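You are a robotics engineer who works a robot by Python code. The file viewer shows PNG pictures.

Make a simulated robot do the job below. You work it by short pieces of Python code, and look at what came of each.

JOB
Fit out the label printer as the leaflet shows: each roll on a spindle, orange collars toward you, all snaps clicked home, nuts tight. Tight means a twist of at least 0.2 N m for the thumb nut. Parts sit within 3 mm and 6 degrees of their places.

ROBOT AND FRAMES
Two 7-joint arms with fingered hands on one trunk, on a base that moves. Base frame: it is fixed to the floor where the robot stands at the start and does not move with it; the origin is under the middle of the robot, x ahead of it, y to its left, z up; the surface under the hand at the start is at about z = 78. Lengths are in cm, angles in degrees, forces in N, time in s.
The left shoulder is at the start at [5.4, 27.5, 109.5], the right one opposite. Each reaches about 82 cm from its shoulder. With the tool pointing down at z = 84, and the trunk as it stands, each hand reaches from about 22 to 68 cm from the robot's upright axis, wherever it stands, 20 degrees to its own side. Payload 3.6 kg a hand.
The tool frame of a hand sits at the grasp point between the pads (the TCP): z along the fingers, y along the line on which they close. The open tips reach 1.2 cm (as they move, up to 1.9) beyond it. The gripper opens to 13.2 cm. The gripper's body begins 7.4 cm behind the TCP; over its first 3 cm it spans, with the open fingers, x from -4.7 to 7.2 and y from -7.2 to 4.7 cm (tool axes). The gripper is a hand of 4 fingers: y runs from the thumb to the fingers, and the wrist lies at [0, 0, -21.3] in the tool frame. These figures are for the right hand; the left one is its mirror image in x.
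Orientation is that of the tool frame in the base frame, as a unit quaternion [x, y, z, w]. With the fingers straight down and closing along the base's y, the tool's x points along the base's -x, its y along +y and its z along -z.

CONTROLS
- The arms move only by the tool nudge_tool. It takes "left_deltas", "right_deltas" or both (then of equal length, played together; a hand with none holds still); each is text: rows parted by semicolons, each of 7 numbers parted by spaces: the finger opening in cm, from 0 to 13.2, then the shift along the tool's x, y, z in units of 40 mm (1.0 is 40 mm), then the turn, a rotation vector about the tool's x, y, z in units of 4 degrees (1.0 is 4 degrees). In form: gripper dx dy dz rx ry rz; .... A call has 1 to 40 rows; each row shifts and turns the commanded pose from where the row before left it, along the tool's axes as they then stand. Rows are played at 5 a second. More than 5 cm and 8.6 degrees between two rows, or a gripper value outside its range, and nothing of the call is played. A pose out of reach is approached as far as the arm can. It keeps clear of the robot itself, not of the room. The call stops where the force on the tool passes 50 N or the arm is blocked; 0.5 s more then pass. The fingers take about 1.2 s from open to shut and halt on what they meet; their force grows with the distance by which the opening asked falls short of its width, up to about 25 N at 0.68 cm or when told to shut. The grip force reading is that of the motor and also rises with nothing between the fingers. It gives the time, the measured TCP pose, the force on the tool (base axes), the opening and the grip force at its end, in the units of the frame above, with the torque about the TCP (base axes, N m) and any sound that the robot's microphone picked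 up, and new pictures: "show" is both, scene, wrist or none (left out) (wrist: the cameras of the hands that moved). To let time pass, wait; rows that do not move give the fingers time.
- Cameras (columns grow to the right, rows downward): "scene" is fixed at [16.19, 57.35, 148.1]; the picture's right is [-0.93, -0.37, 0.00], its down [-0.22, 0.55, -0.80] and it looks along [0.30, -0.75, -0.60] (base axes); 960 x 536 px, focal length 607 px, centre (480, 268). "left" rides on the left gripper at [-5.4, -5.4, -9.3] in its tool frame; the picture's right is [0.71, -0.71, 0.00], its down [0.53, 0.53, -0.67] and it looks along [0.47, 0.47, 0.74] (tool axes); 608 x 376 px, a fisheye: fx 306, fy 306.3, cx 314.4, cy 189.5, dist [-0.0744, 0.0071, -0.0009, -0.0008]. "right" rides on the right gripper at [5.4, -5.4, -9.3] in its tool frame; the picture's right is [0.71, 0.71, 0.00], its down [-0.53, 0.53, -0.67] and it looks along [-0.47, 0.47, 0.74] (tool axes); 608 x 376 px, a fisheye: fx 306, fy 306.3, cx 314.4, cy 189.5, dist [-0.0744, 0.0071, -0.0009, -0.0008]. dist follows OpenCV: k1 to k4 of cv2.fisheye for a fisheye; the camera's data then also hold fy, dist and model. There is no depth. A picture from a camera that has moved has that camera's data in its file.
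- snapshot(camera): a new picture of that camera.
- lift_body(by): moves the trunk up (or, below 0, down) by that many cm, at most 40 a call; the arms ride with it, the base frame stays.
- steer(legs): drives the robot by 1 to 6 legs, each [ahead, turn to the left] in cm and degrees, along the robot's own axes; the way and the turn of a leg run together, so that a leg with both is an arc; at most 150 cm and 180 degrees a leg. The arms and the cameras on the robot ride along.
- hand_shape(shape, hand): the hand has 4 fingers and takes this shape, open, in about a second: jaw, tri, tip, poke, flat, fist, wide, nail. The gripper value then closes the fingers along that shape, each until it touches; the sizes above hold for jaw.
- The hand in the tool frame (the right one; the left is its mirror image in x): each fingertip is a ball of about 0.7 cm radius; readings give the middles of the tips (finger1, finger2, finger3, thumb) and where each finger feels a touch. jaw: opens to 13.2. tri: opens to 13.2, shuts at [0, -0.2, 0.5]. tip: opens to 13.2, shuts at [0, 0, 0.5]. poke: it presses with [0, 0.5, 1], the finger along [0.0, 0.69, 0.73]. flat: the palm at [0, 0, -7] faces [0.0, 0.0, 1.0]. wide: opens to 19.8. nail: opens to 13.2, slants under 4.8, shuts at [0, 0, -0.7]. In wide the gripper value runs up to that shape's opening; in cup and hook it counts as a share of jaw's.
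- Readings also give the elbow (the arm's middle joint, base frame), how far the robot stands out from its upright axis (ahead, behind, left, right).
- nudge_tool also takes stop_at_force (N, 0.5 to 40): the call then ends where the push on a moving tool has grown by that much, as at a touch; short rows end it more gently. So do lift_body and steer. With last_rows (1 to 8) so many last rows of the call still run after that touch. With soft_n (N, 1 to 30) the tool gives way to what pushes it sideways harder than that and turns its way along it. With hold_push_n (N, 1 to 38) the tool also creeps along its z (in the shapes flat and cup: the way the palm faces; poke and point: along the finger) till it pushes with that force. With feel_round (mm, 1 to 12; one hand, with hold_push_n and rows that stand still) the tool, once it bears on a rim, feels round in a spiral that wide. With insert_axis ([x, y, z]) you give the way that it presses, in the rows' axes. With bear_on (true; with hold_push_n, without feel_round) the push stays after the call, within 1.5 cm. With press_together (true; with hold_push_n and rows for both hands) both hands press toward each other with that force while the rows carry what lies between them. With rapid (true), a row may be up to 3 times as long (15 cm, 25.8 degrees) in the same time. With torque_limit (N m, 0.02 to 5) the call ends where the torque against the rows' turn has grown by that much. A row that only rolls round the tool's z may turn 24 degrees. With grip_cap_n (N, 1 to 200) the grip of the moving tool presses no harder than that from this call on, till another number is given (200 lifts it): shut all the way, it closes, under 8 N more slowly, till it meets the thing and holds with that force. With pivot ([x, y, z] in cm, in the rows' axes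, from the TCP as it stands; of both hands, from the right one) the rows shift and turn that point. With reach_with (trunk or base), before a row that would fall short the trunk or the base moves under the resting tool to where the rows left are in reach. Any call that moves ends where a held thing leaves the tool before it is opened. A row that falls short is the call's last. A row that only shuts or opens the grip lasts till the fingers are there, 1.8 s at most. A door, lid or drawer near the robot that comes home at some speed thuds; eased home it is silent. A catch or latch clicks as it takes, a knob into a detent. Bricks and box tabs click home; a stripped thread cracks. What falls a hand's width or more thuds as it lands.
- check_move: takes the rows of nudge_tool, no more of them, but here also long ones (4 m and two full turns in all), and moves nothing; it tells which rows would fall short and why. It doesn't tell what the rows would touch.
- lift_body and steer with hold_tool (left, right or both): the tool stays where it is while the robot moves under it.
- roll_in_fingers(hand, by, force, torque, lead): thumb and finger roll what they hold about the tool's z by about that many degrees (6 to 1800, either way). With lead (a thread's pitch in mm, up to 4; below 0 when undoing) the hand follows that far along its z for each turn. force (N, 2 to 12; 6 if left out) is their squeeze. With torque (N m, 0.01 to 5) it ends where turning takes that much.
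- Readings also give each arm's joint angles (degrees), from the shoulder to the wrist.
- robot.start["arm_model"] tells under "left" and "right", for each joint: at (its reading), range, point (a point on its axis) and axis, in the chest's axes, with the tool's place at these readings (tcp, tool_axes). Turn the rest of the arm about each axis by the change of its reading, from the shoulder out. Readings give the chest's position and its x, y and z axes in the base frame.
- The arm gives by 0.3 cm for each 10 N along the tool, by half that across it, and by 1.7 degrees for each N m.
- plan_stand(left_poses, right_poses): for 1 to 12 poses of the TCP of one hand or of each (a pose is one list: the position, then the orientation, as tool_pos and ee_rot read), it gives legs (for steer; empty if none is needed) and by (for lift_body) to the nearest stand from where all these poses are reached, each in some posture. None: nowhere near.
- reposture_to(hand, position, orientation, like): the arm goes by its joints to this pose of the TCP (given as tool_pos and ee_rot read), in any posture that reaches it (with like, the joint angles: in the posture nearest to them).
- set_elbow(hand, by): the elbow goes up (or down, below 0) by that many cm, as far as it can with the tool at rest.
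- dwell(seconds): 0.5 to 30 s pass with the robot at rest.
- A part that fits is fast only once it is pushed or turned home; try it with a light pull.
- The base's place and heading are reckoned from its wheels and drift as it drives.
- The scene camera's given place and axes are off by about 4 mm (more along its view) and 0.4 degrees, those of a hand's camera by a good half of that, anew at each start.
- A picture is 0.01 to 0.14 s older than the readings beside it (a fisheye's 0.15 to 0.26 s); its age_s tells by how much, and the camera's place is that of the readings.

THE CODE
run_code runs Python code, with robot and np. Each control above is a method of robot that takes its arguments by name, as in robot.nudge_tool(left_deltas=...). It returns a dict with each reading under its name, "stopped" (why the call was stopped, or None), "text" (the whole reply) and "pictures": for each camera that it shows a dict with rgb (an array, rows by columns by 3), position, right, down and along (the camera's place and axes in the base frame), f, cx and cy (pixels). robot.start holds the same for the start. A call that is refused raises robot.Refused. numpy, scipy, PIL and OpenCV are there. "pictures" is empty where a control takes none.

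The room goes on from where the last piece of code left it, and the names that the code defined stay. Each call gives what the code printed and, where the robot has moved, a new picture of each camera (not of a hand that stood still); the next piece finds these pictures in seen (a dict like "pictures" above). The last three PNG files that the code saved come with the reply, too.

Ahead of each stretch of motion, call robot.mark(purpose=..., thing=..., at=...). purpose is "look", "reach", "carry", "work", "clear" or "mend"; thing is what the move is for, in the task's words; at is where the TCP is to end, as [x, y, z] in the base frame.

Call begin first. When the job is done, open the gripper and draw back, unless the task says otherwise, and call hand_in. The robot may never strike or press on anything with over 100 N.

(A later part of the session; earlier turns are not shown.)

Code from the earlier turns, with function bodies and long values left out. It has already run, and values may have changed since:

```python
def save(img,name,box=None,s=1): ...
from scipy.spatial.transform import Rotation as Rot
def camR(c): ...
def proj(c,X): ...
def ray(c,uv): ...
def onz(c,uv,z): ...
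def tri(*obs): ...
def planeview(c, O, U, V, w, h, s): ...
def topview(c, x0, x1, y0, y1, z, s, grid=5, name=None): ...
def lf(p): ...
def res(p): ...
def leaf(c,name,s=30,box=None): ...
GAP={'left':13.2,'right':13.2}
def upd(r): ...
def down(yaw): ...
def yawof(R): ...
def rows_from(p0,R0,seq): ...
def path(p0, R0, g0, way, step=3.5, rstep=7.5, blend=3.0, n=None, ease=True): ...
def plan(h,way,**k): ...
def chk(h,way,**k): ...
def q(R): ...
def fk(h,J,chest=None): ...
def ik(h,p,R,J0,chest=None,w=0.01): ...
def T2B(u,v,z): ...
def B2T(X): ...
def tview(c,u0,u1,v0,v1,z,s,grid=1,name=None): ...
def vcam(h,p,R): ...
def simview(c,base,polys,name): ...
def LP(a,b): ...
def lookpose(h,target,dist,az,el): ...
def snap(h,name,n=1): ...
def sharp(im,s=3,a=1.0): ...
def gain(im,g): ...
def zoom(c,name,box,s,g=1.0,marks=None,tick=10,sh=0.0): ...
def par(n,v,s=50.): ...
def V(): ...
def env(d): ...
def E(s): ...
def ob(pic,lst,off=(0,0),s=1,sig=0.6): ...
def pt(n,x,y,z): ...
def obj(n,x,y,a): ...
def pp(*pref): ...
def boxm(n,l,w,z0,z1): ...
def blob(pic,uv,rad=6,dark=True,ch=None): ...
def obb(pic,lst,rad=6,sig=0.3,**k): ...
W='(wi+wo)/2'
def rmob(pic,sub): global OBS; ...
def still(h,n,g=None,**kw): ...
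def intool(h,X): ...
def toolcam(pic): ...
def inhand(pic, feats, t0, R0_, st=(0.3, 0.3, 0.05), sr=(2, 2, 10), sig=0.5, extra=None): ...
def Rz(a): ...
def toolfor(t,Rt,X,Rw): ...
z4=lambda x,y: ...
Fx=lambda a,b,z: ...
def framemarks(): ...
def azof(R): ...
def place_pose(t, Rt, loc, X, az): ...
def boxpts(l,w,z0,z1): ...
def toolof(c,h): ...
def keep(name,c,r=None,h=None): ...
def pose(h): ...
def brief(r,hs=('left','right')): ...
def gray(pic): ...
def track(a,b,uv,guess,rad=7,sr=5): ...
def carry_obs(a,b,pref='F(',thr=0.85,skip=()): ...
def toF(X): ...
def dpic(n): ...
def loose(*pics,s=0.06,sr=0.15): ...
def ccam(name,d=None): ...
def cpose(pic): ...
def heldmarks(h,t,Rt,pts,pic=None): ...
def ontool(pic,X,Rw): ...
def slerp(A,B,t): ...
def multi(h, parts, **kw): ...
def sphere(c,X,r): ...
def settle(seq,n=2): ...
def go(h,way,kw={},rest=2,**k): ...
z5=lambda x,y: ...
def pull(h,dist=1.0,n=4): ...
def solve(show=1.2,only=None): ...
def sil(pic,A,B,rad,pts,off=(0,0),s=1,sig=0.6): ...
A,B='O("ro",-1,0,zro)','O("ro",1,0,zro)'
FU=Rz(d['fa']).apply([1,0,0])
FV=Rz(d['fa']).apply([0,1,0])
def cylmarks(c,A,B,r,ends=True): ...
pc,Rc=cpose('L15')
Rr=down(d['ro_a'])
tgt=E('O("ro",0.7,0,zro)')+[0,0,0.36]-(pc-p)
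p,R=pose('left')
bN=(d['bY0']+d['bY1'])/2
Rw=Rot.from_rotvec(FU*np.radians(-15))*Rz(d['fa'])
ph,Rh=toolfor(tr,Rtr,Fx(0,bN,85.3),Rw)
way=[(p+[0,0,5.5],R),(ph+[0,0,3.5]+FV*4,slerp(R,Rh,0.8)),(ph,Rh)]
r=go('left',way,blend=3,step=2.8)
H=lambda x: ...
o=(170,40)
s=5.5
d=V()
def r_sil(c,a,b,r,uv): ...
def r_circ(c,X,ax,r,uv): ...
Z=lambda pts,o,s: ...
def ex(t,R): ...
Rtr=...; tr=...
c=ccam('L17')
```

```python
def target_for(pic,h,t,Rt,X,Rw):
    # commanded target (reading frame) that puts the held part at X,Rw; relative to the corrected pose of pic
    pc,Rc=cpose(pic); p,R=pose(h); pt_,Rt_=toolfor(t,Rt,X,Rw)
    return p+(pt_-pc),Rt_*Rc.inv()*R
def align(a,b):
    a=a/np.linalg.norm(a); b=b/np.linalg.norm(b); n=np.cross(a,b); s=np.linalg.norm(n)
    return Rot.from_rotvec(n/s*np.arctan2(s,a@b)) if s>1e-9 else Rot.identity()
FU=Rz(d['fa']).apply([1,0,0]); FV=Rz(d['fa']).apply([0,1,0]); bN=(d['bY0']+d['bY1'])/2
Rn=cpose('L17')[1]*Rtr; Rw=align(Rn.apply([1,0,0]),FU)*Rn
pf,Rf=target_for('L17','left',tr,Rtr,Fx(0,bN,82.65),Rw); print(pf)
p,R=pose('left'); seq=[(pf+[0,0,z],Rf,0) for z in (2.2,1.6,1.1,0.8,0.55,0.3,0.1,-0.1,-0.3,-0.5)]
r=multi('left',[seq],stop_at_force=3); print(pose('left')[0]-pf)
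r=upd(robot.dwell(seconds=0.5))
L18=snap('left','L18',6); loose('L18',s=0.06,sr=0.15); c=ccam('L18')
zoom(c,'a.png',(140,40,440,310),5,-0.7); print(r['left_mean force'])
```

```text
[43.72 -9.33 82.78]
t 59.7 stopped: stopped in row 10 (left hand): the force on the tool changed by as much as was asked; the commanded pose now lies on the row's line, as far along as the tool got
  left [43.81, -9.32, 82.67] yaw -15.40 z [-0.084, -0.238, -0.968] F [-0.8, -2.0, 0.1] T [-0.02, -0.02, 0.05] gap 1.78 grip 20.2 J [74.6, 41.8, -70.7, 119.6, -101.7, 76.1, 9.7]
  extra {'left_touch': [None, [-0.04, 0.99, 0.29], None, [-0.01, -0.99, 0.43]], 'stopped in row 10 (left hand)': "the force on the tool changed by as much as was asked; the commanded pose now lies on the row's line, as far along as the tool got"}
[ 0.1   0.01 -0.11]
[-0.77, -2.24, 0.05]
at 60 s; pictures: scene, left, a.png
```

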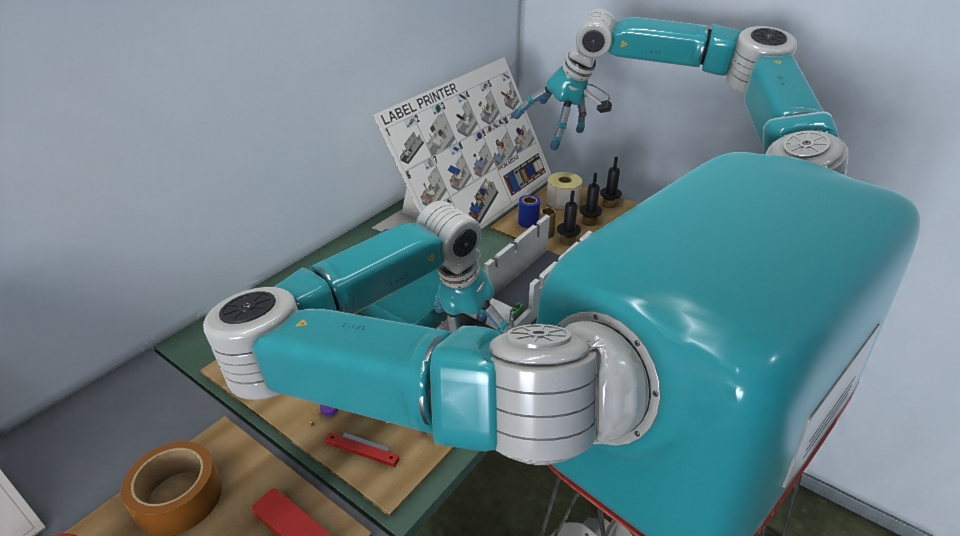

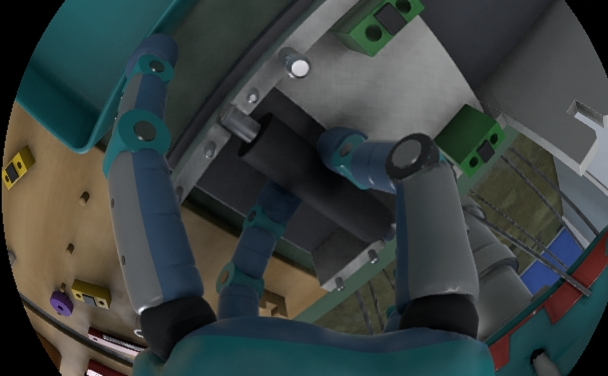

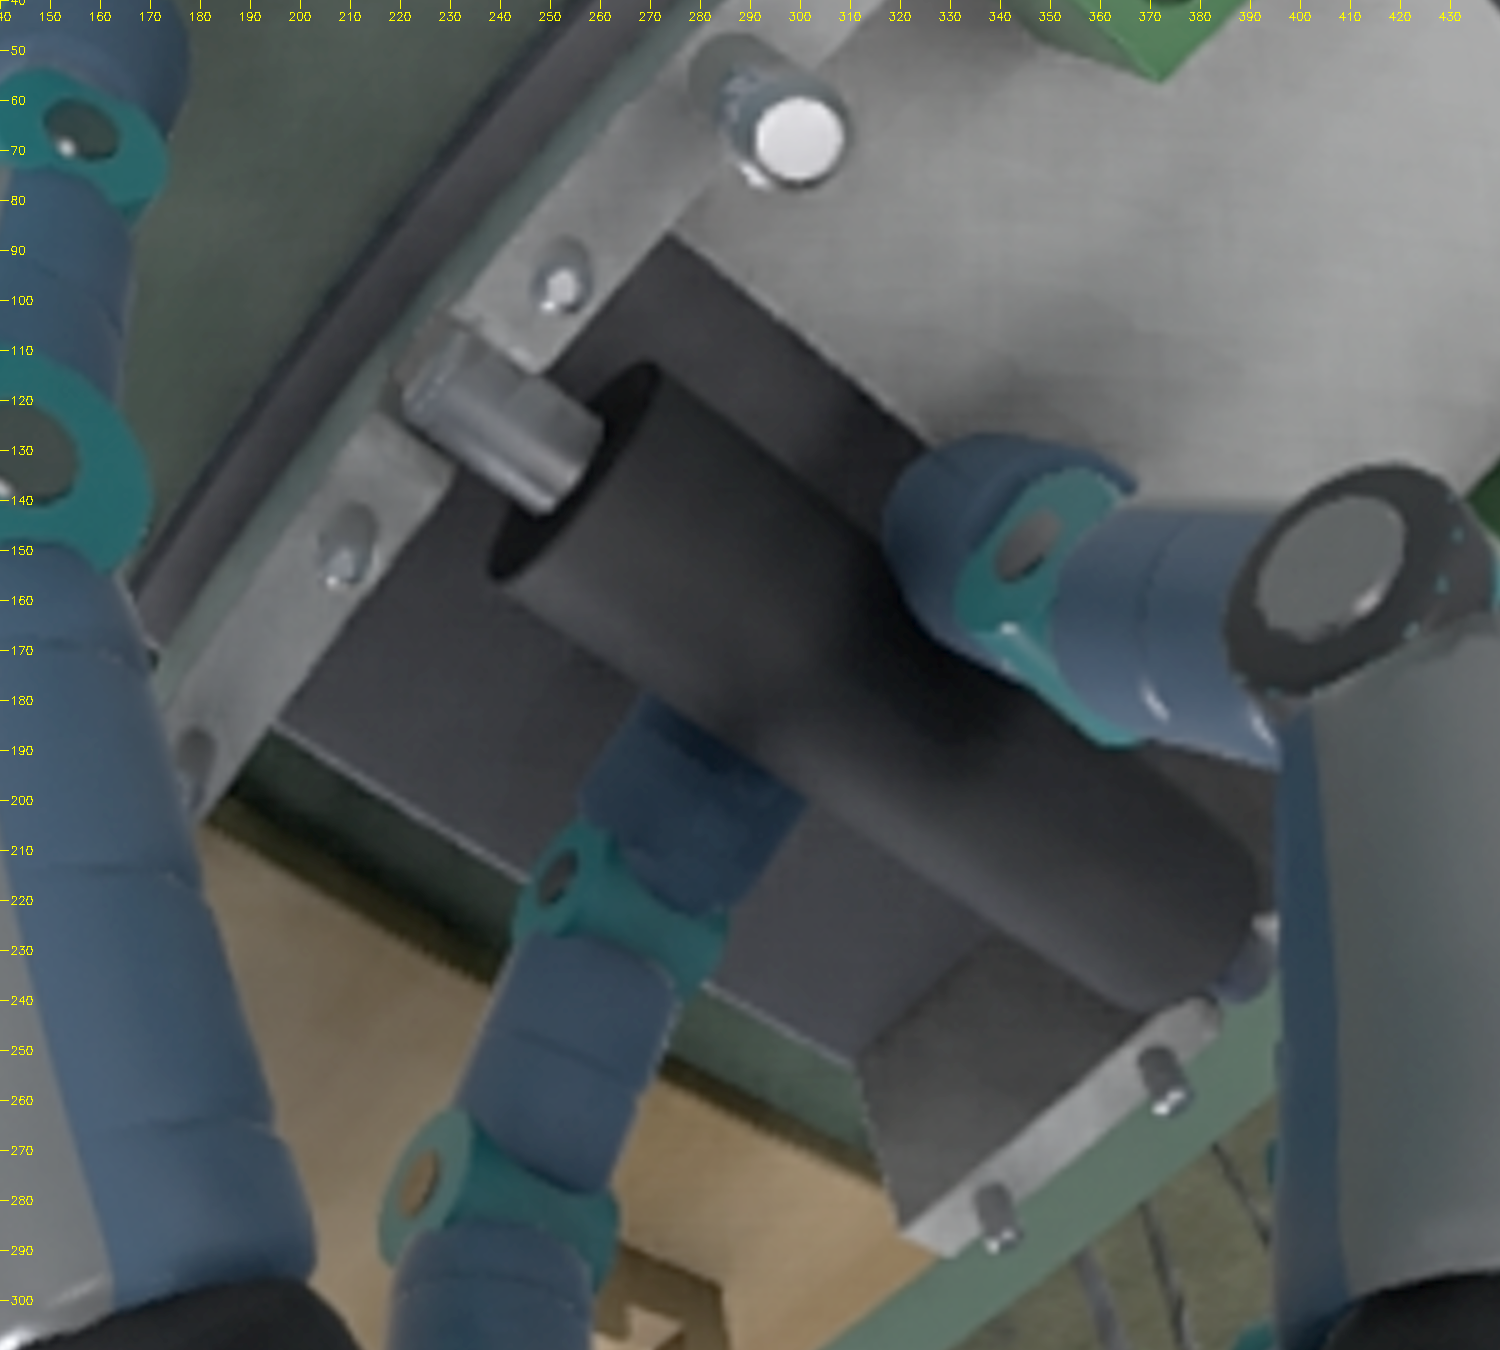

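```python
o=(140,40);s=5
ob('L18',[(f'F({W},bS,zS2)',(799,139)),(f'F({W},bS,zl)',(727,72)),(f'F({W},bY1,zwp)',(560,288)),(f'F({W},bY0,zwp)',(343,562)),('F(-wi,bF,zl)',(899,1233)),('F(-wo,bF,zl)',(950,1259)),(f'F(-{W},bR,zwp)',(1001,1235)),(f'F(-{W},bR,zl)',(992,1200)),(f'F(-{W},bY0,zwp)',(1170,1099)),(f'F(-{W},bY0,zl)',(1158,1062)),('F(gAa-gw,gAb+gl,zd+gh+gAz)',(1160,84))],o,s)
solve(1.8); pp('L18','zS2'); d=V()
for x in (4.53,-4.53): print(toF(heldmarks('left',tr,Rtr,[x,0,0],'L18')))
c=ccam('L18'); H=lambda x: heldmarks('left',tr,Rtr,[x,0,0],'L18')
zoom(c,'a.png',(190,70,420,280),6,-0.7,marks=cylmarks(c,Fx('-rol',bN,82.6),Fx('rol',bN,82.6),d['ror'])+cylmarks(c,Fx('-roL',bN,82.6),Fx('roL',bN,82.6),d['axr']))
pp('y')
for n in ('yA','yB'): print(n,toF(E(f'O("{n}",0,0,zB+yh)')))
zoom(ccam('L3'),'b.png',(150,0,560,120),3.7,-0.7)
```

```text
rms 0.4 n 345
    L13 F(-wi,bD0,zd) [-1.3  2. ]
    L8 F(gAa,gAb+gb,zd+gh+gAz) [1.1 1.1]
zS2=85.87±0.12; L18_dx=-0.04±0.03; L18_wx=-0.00±0.13; L18_dy=-0.02±0.03; L18_wy=0.03±0.13; L18_dz=-0.01±0.03; L18_wz=-0.04±0.09
[ 4.5   5.89 82.64]
[-4.56  5.91 82.6 ]
yl=1.77±0.02; yw=0.70±0.02; yh=1.13±0.03; yA_x=54.18±0.03; yA_y=8.10±0.03; yA_a=10.99±0.31; yB_x=61.11±0.03; yB_y=-1.52±0.03; yB_a=43.96±0.37
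yA [ 6.09 25.55 80.01]
yB [15.28 18.06 80.01]
at 60 s; pictures: a.png, b.png
```

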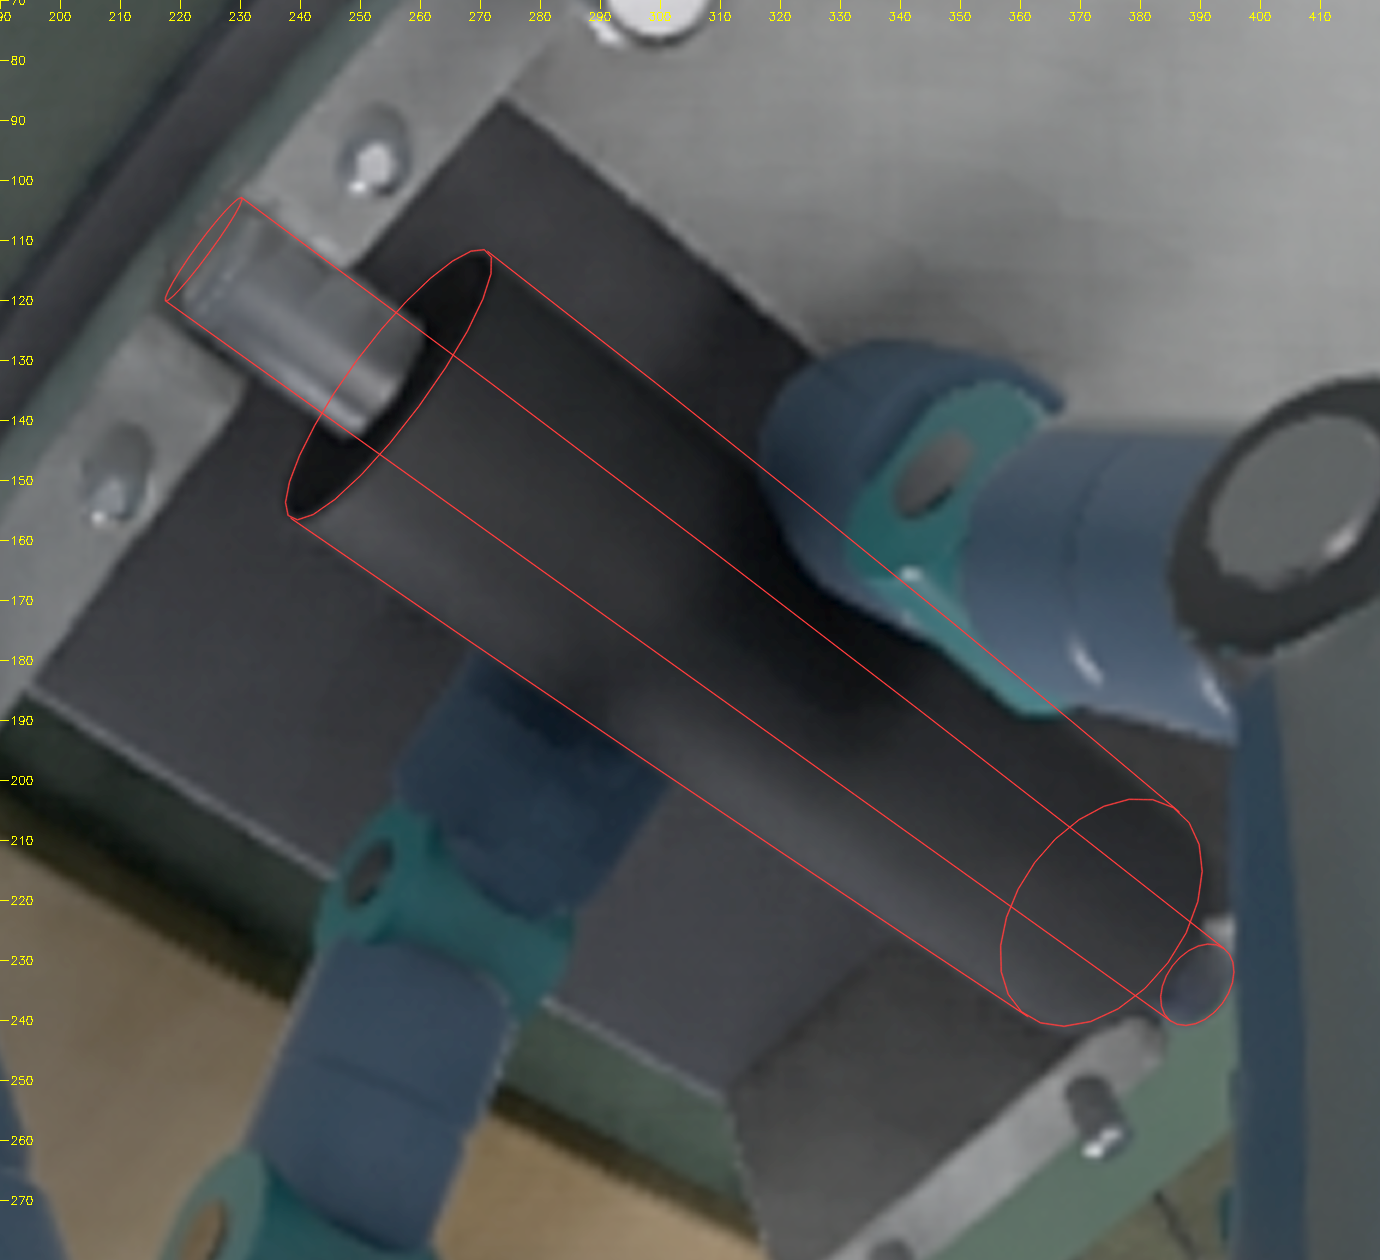

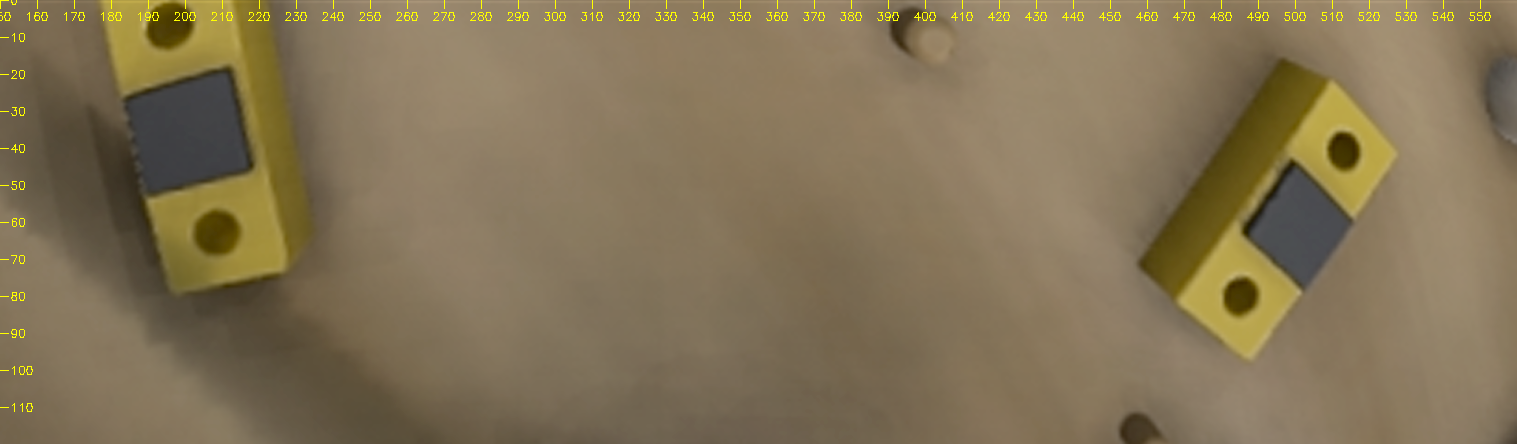

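```python
p,R=pose('left')
robot.mark(purpose='clear',thing='platen roller',at=(p+[0,0,7]).round(1).tolist())
up=-R.apply([0,0,1])
r=multi('left',[[(p,R,2.9)],path(p,R,2.9,[(p+up*2,R),(p+up*4+[0,0,3.5]+FV*4,slerp(R,down(-25),0.7))],step=2.5)])
g=E('O("yA",0,0,zB+yh)'); Ry=down(d['yA_a']-45)
robot.mark(purpose='reach',thing='yellow cap',at=(g+[0,0,0.15]).round(1).tolist())
r=upd(robot.hand_shape(shape='jaw',hand='left')); GAP['left']=13.2
r=go('left',[(g+[-2,-4,8],Ry,5),(g+[0,0,4.5],Ry,3.9)],blend=4,step=3,rest=3); print(r['left_fingertips'])
L19=snap('left','L19',8); loose('L19',s=0.05,sr=0.12); c=ccam('L19')
zoom(c,'a.png',(200,40,430,260),6,-0.7,marks=boxm('yA',d['yl'],d['yw'],d['zB'],d['zB']+d['yh']))
```

```text
t 62.7 stopped: None
  left [44.94, -4.55, 89.96] yaw -22.20 z [-0.031, -0.075, -0.997] F [-1.0, 0.4, -0.8] T [-0.01, 0.03, 0.03] gap 2.93 grip 0.0 J [84.0, 47.6, -66.3, 122.9, -87.4, 88.5, 3.6]
t 66.3 stopped: None
  left [54.37, 8.09, 84.55] yaw -33.92 z [-0.008, 0.004, -1.0] F [-0.23, 0.18, -0.31] T [-0.01, 0.02, 0.0] gap 3.75 grip 0.0 J [70.9, 69.1, -67.4, 122.2, -92.5, 85.4, -32.3]
[[-2.54, 0.0, 0.48], [0.0, 2.57, 0.55], [2.54, -0.07, 0.49], [0.07, -2.66, 0.5]]
at 66 s; pictures: scene, left, a.png
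```

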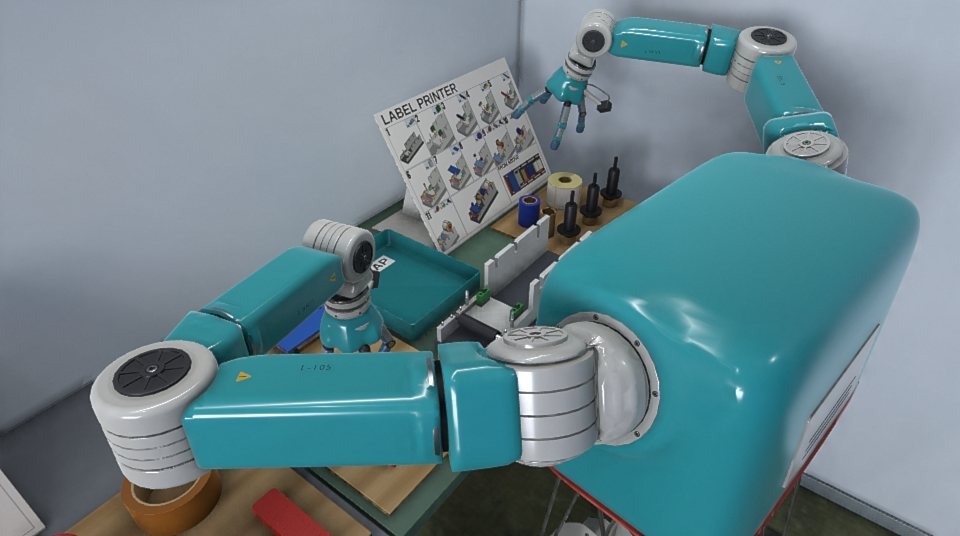

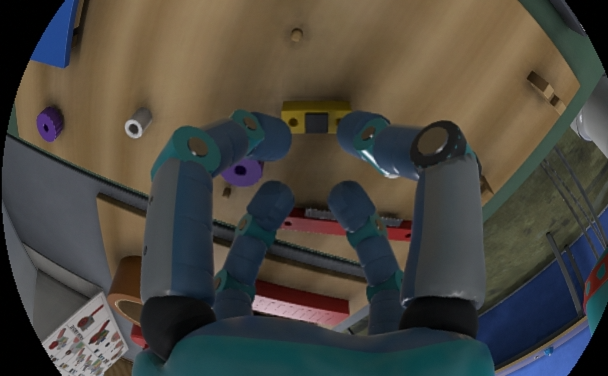

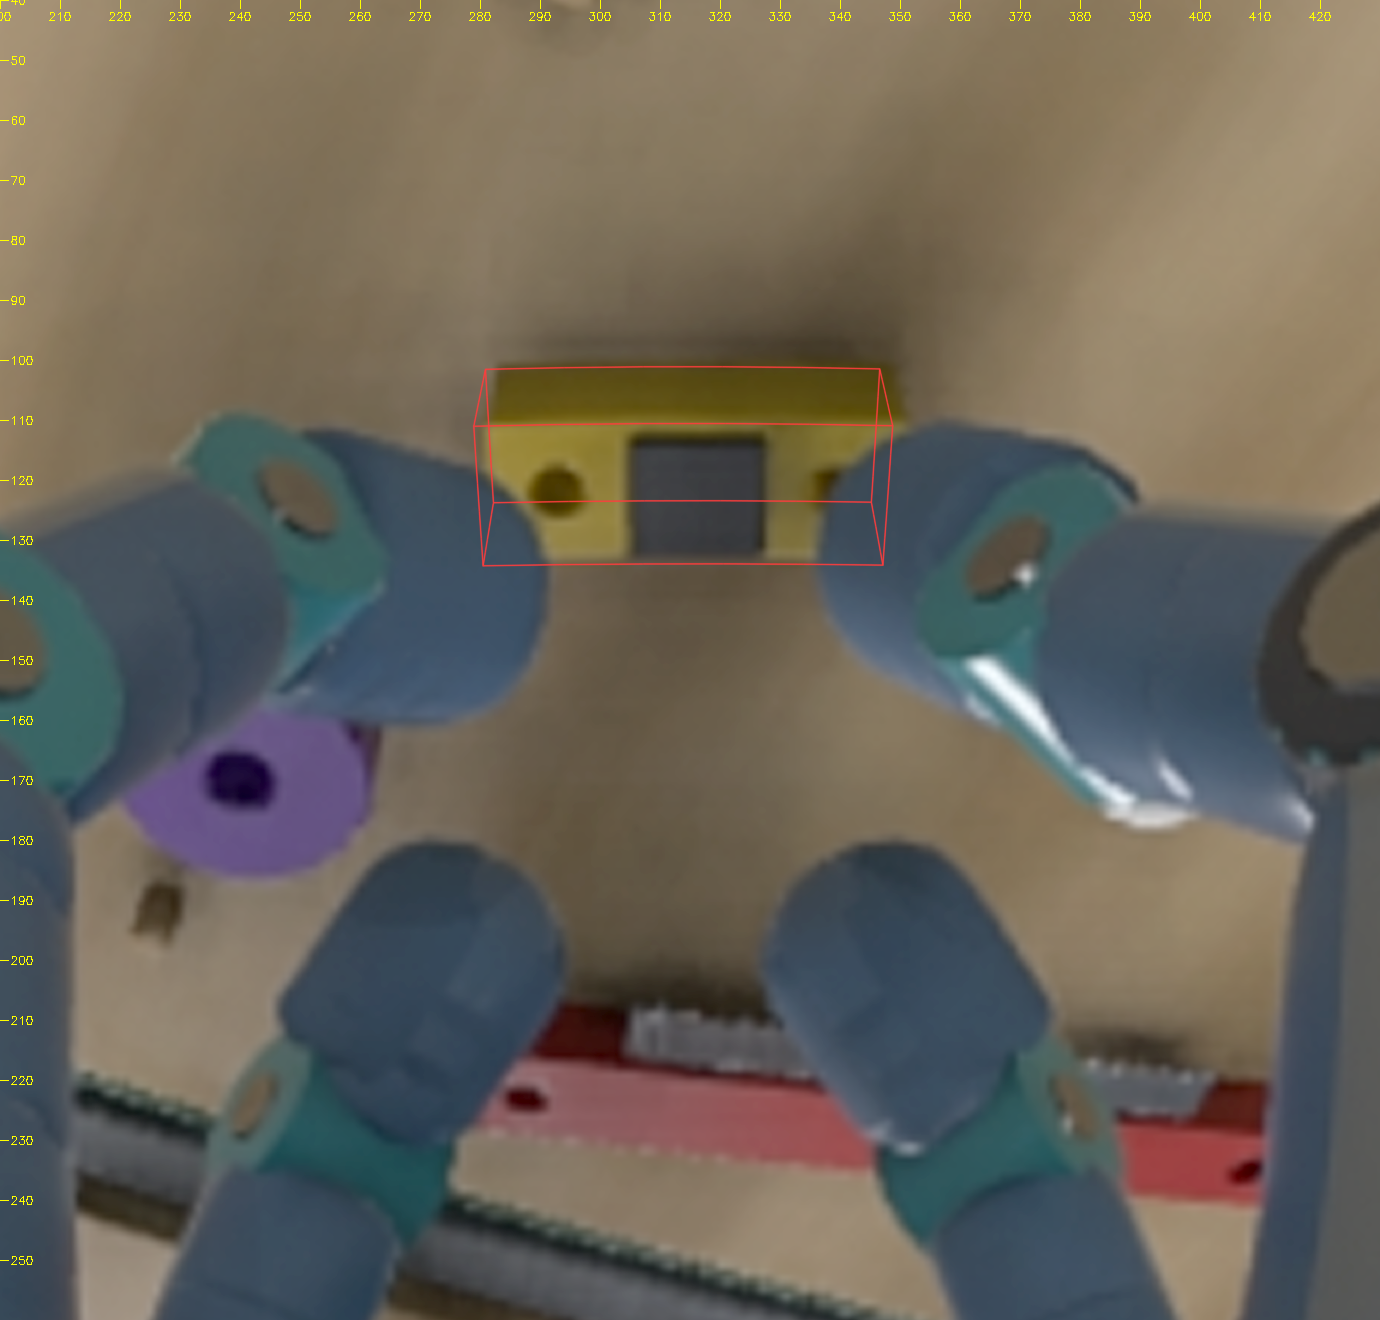

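```python
obb('L19',[('O("yA",(bY0-bY1)/2,0,zB+yh)',(292.7,121.8)),('Q("nA")',(240,170))],rad=7)
obb('L19',[('Q("spA")',None),('Q("nB")',None),(f'O("rb",{W},0,zB+rh)',(287.6,223)),(f'O("rb",-{W},0,zB+rh)',(407.6,235))],rad=5,sig=0.45)
ob('L19',[('O("yA",yl,-yw,zB)',(496,364)),('O("yA",-yl,-yw,zB)',(895,364)),('O("yA",yl,-yw,zB+yh)',(484,424)),('O("yA",-yl,-yw,zB+yh)',(907,421))],(200,40),6)
solve(1.8); pp('y','L19','zB','rb'); d=V()
pc,Rc=cpose('L19'); p,R=pose('left'); Ry=down(d['yA_a']-45)*Rc.inv()*R
tgt=E('O("yA",0,0,zB)')+[0,0,1.2]-(pc-p); print(tgt)
seq=[(tgt+[0,0,z],Ry,3.9) for z in (3.2,2.0,1.2,0.7,0.4,0.2,0.05,-0.1,-0.25)]
r=multi('left',[seq],stop_at_force=2); print(pose('left')[0]-tgt,r['left_fingertips'])
L20=snap('left','L20',6); loose('L20',s=0.06,sr=0.12); c=ccam('L20')
zoom(c,'a.png',(220,90,410,260),7,-0.7,marks=boxm('yA',d['yl'],d['yw'],d['zB'],d['zB']+d['yh']))
```

```text
O("yA",(bY0-bY1)/2,0,zB+yh) [292.76 122.04] dia cm 0.45
Q("nA") [239.94 169.98] dia cm 0.59
Q("spA") [133.28 128.39] dia cm 0.50
Q("nB") [ 45.59 127.68] dia cm 0.44
O("rb",(wi+wo)/2,0,zB+rh) [287.4  223.19] dia cm 0.38
O("rb",-(wi+wo)/2,0,zB+rh) [410.06 235.36] dia cm 0.46
rms 0.4 n 355
    L13 F(-wi,bD0,zd) [-1.3  2.1]
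    L19 O("rb",-(wi+wo)/2,0,zB+rh) [-1.6  0.1]
    L8 F(gAa,gAb+gb,zd+gh+gAz) [1.1 1.1]
zB=78.87±0.12; yl=1.78±0.01; yw=0.71±0.01; yh=1.13±0.03; yA_x=54.17±0.03; yA_y=8.09±0.03; yA_a=11.03±0.27; yB_x=61.10±0.03; yB_y=-1.53±0.03; yB_a=43.97±0.37; rb_x=49.96±0.04; rb_y=16.23±0.05; rb_a=0.90±0.23; L19_dx=0.08±0.03; L19_wx=0.01±0.11; L19_dy=0.05±0.03; L19_wy=-0.06±0.10; L19_dz=-0.02±0.03; L19_wz=-0.09±0.09
[54.09  8.04 80.09]
t 69.5 stopped: stopped in row 9 (left hand): the force on the tool changed by as much as was asked; the commanded pose now lies on the row's line, as far along as the tool got
  left [54.29, 8.28, 80.13] yaw -33.90 z [0.004, 0.002, -1.0] F [0.2, 1.1, 1.8] T [0.03, 0.02, 0.0] gap 3.83 grip 0.0 J [67.1, 67.0, -71.5, 121.6, -99.3, 80.9, -31.3]
  extra {'left_touch': [None, [0.14, 2.49, 1.33], [2.44, -0.21, 1.28], [0.08, -2.78, 1.34]], 'stopped in row 9 (left hand)': "the force on the tool changed by as much as was asked; the commanded pose now lies on the row's line, as far along as the tool got"}
[0.2  0.24 0.03] [[-2.63, -0.01, 0.45], [0.0, 2.57, 0.55], [2.55, 0.01, 0.56], [0.07, -2.66, 0.5]]
at 69 s; pictures: scene, left, a.png
```

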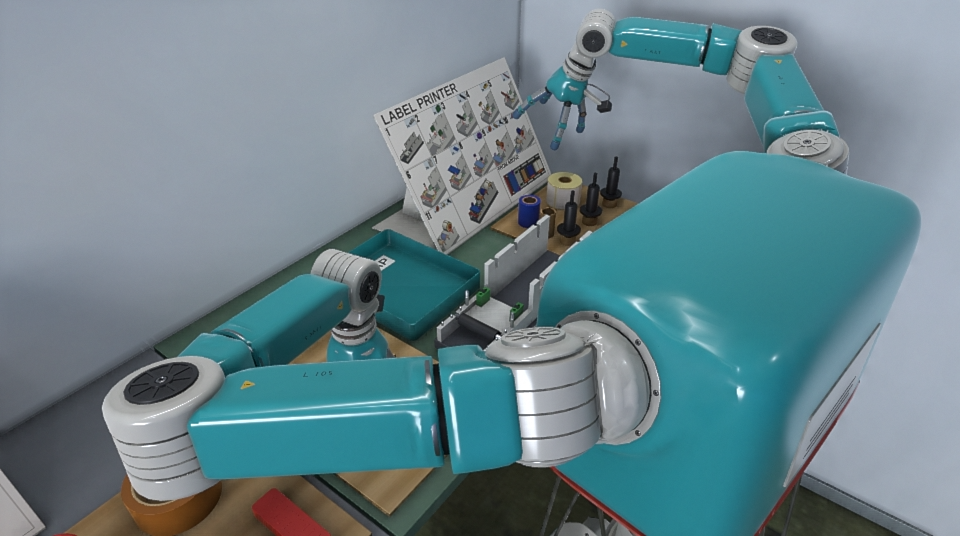

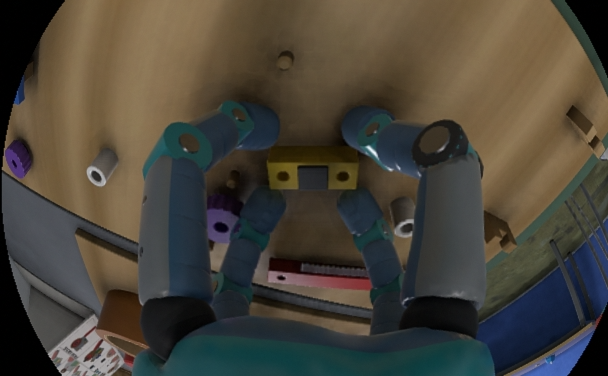

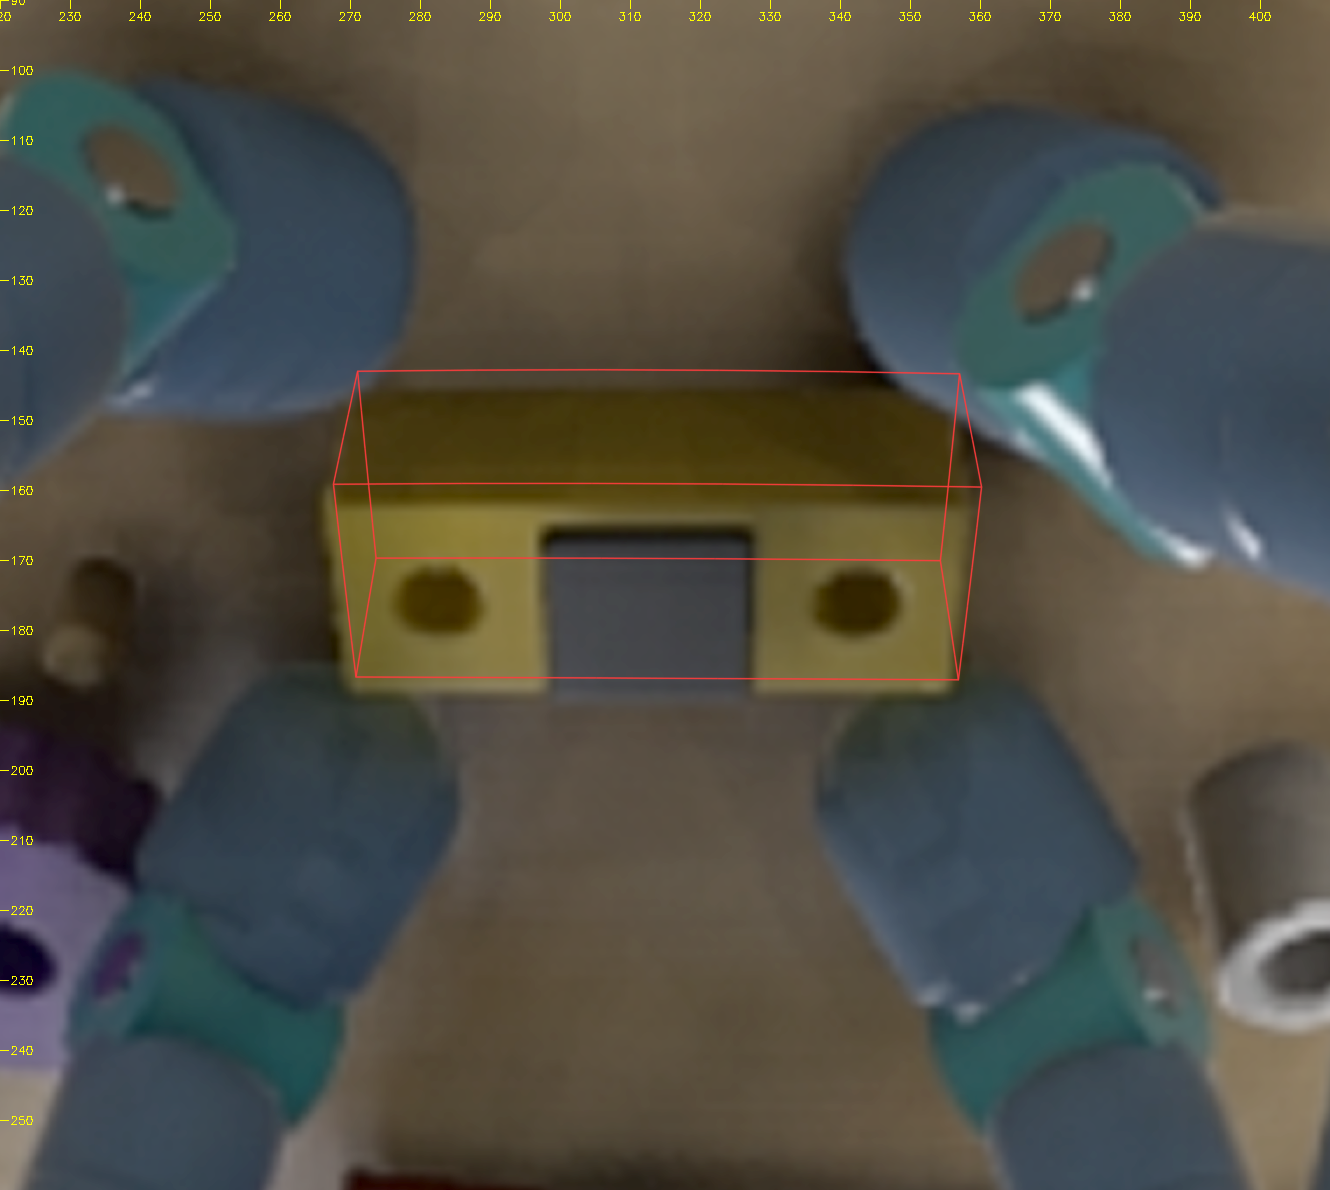

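```python
obb('L20',[('O("yA",(bY0-bY1)/2,0,zB+yh)',(282.6,176)),('O("yA",-(bY0-bY1)/2,0,zB+yh)',(342.3,176.2))],rad=8.5)
obb('L20',[('Q("spA")',None),('Q("nA")',None),('Q("spB")',None),(f'O("rb",{W},0,zB+rh)',None)],rad=6,sig=0.45)
ob('L20',[('O("yA",yl,yw,zB+yh)',(345,696)),('O("yA",-yl,yw,zB+yh)',(950,697)),('O("yA",yl,-yw,zB+yh)',(324,503)),('O("yA",-yl,-yw,zB+yh)',(970,504))],(220,90),7)
solve(1.8); pp('L20'); d=V(); yl,yw,yh,yb=d['yl'],d['yw'],d['yh'],(d['bY0']-d['bY1'])/2
ty,Ry_=ontool('L20',E('O("yA",0,0,zB+yh)'),Rz(d['yA_a'])); print(ty,np.degrees(Ry_.as_euler('zyx')))
p,R=pose('left'); sh=np.array([ty[0],ty[1],-0.06]); 
r=multi('left',[[(p+R.apply(sh),R,3.3),(p+R.apply(sh),R,0),(p+R.apply(sh),R,0),(p+R.apply(sh),R,0)]],grip_cap_n=20); print(r['left_fingertips'])
L21=snap('left','L21',6); loose('L21',s=0.06,sr=0.12); c=ccam('L21')
zoom(c,'a.png',(220,90,410,260),7,-0.7,marks=boxm('yA',d['yl'],d['yw'],d['zB'],d['zB']+d['yh']))
```

```text
O("yA",(bY0-bY1)/2,0,zB+yh) [282.42 175.99] dia cm 0.43
O("yA",-(bY0-bY1)/2,0,zB+yh) [342.28 176.08] dia cm 0.43
Q("spA") [ 95.77 175.8 ] dia cm 0.47
Q("nA") [220.92 226.87] dia cm 0.45
Q("spB") [407.4  227.56] dia cm 0.43
O("rb",(wi+wo)/2,0,zB+rh) [280.8  277.54] dia cm 0.34
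rms 0.4 n 365
    L13 F(-wi,bD0,zd) [-1.4  2.1]
    L19 O("rb",-(wi+wo)/2,0,zB+rh) [-1.6  0.1]
    L8 F(gAa,gAb+gb,zd+gh+gAz) [1.1 1.1]
L20_dx=-0.02±0.03; L20_wx=-0.01±0.11; L20_dy=-0.12±0.03; L20_wy=0.05±0.10; L20_dz=-0.00±0.03; L20_wz=-0.06±0.09
[ 0.04 -0.1   0.11] [-135.01   -0.1  -179.82]
t 70.5 stopped: None
  left [54.02, 8.15, 80.19] yaw -33.97 z [0.003, 0.0, -1.0] F [-0.18, -0.31, 0.05] T [0.03, -0.02, 0.0] gap 2.98 grip 20.0 J [67.1, 67.1, -71.5, 121.9, -99.4, 80.9, -31.0]
  extra {'left_touch': [[-1.41, 0.33, 0.71], [-0.23, 1.35, 0.53], [1.14, -0.33, 0.6], [0.26, -1.37, 0.42]]}
[[-1.59, -0.02, 0.18], [-0.03, 1.53, 0.31], [1.36, 0.06, 0.15], [0.03, -1.62, 0.29]]
at 71 s; pictures: scene, left, a.png
```

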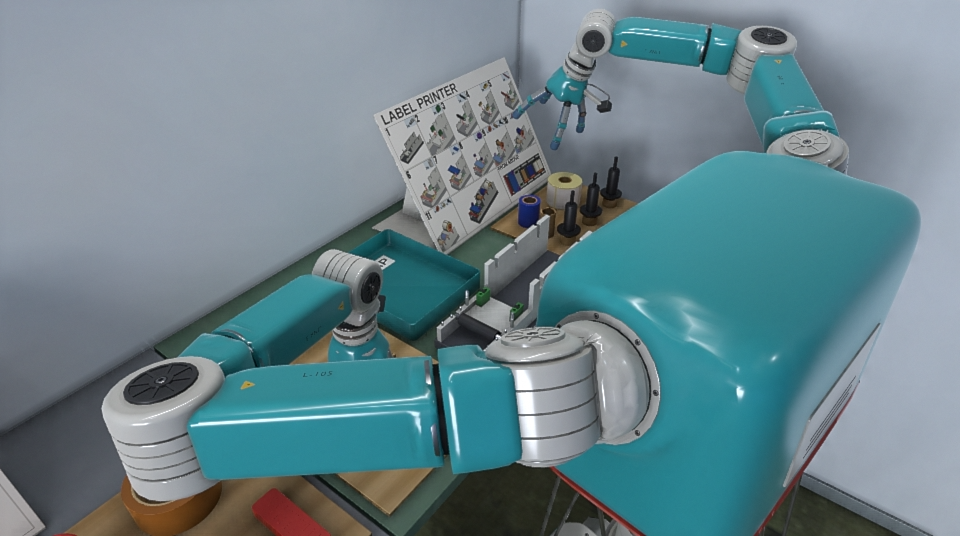

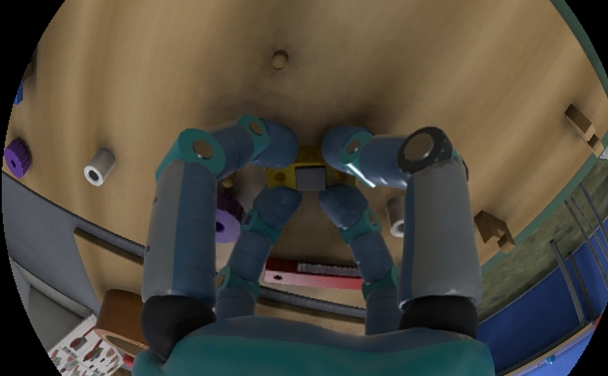

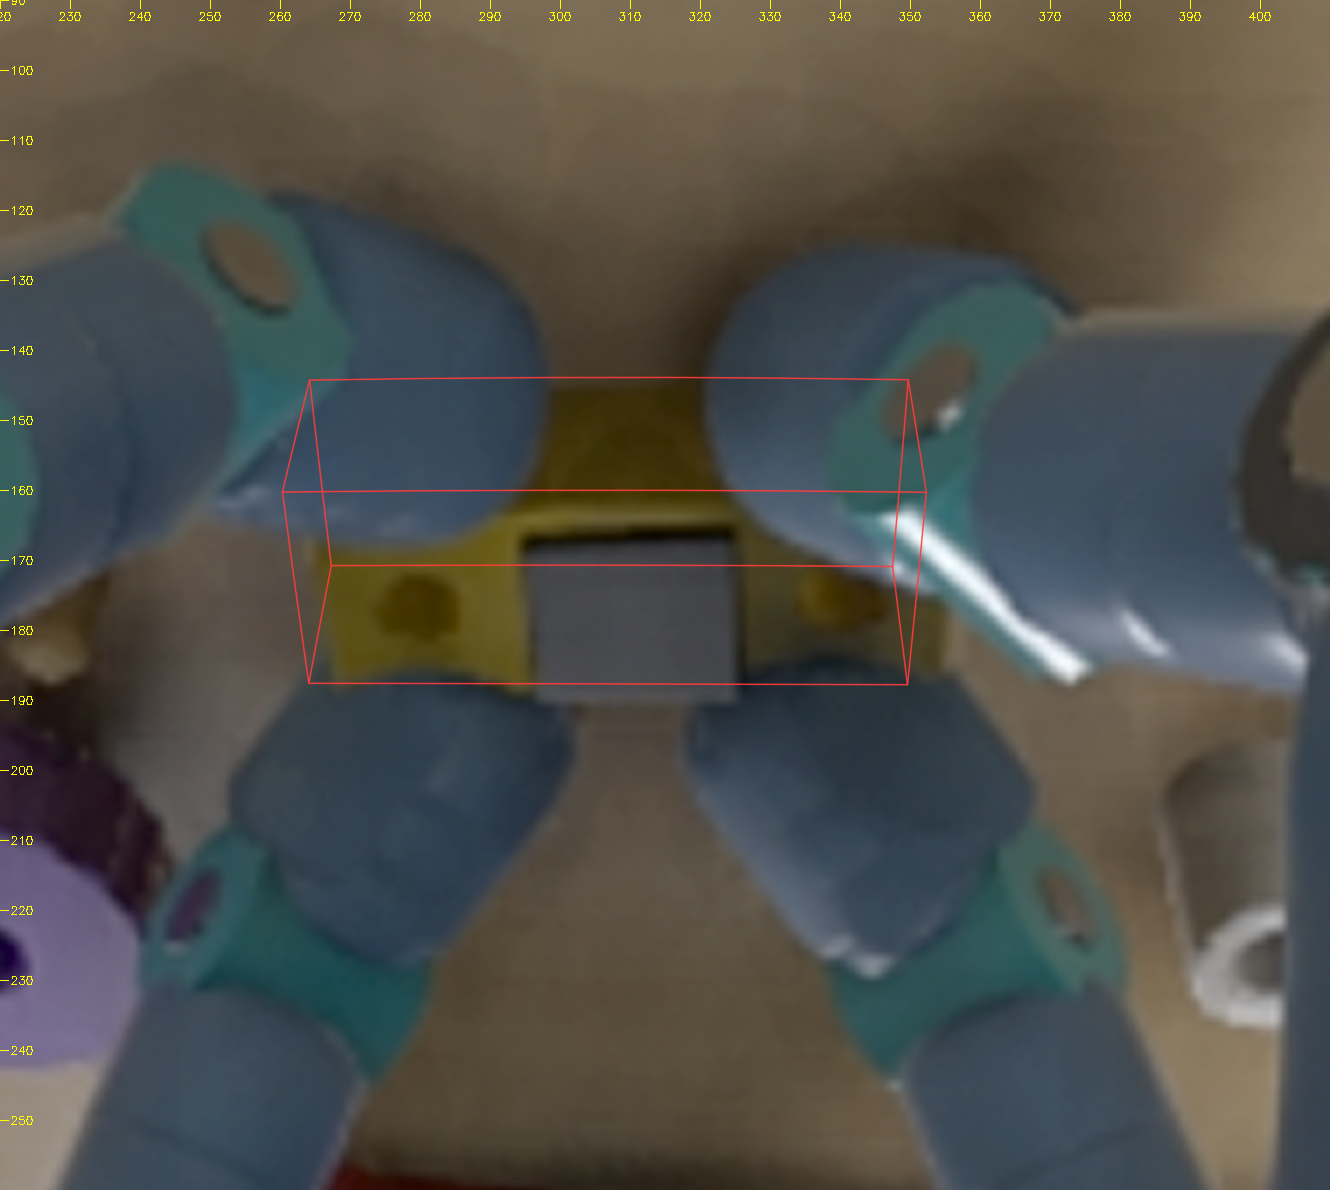

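```python
def local_pts(pic,n,uv,z):
    d=V(); X=onz(ccam(pic),uv,d['zB']+d['yh']+z); return Rz(-d[n+'_a']).apply(X-E(f'O("{n}",0,0,zB+yh)'))
YF=[(np.array([yb,0,0.]),np.array([282.42,175.99])),(np.array([-yb,0,0.]),np.array([342.28,176.08]))]+[(local_pts('L20','yA',Z(u,(220,90),7),0.08),Z(u,(220,90),7)) for u in ((543,540),(754,540),(750,698),(549,698))]
def capfit(pic,t,R,show=True):
    c=toolcam(pic); fs=[]
    for X,u in YF:
        uu,v=track('L20',pic,u,proj(c,t+R.apply(X)),rad=5 if abs(X[0])<1 else 7,sr=5)
        if v>0.7: fs.append((X,uu,0.5))
        else: print('skip',X,v)
    return inhand(pic,fs,t,R,st=(.3,.3,.05),sr=(1.5,1.5,5))
ty,Ry_=capfit('L21',ty-sh,Ry_)
ph,Rh=place_pose(ty,Ry_,[0,0,-yh],Fx(f'-{W}',bN,'zwp+0.75'),d['fa']+90); print(ph,yawof(Rh))
p,R=pose('left'); way=[(p+[0,0,6.5],R),(ph+[0,0,3.5]+FV*2+FU*1,Rh),(ph+[0,0,1.2],Rh),(ph,Rh)]
chk('left',way,blend=3)
robot.mark(purpose='carry',thing='yellow cap',at=(ph-[0,0,1.25]).round(1).tolist())
r=go('left',way,blend=3,step=2.8,rest=3); print(r['left_fingertips'])
L22=snap('left','L22',8); loose('L22',s=0.08,sr=0.15); c=ccam('L22')
zoom(c,'a.png',(120,0,520,280),3.9,-0.7,marks=framemarks())
```

```text
skip [-1.2  0.   0. ] 0.4607018530368805
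skip [-0.6   0.66  0.08] 0.1569206565618515
skip [0.57 0.66 0.08] 0.595591127872467
in hand t [-0.    0.    0.15] d [-0.    0.   -0.02] drot [-0.68 -0.76 -1.03] sig [0.03 0.03 0.05 1.32 1.41 1.28] res [[0.4, -0.1], [0.2, -0.2], [-0.6, 0.2]]
[38.79 -8.15 85.54] 28.907936592240006
every row is in reach
left fingertips at the last pose, as now bent (base frame): [[40.3, -7.4, 85.2], [38.1, -6.9, 85.1], [37.6, -8.8, 85.2], [39.6, -9.6, 85.1]]
t 74.4 stopped: None
  left [38.81, -8.22, 85.4] yaw 28.70 z [0.002, -0.003, -1.0] F [-0.23, 0.07, -0.22] T [-0.04, 0.01, 0.02] gap 2.89 grip 19.5 J [84.1, 31.8, -73.1, 121.1, -95.1, 90.4, 67.7]
  extra {'left_touch': [[-1.41, 0.32, 0.65], [-0.29, 1.29, 0.64], [1.16, -0.37, 0.52], [0.23, -1.37, 0.44]]}
[[-1.59, -0.02, 0.18], [0.06, 1.52, 0.19], [1.36, 0.06, 0.15], [0.03, -1.62, 0.29]]
at 74 s; pictures: scene, left, a.png
```

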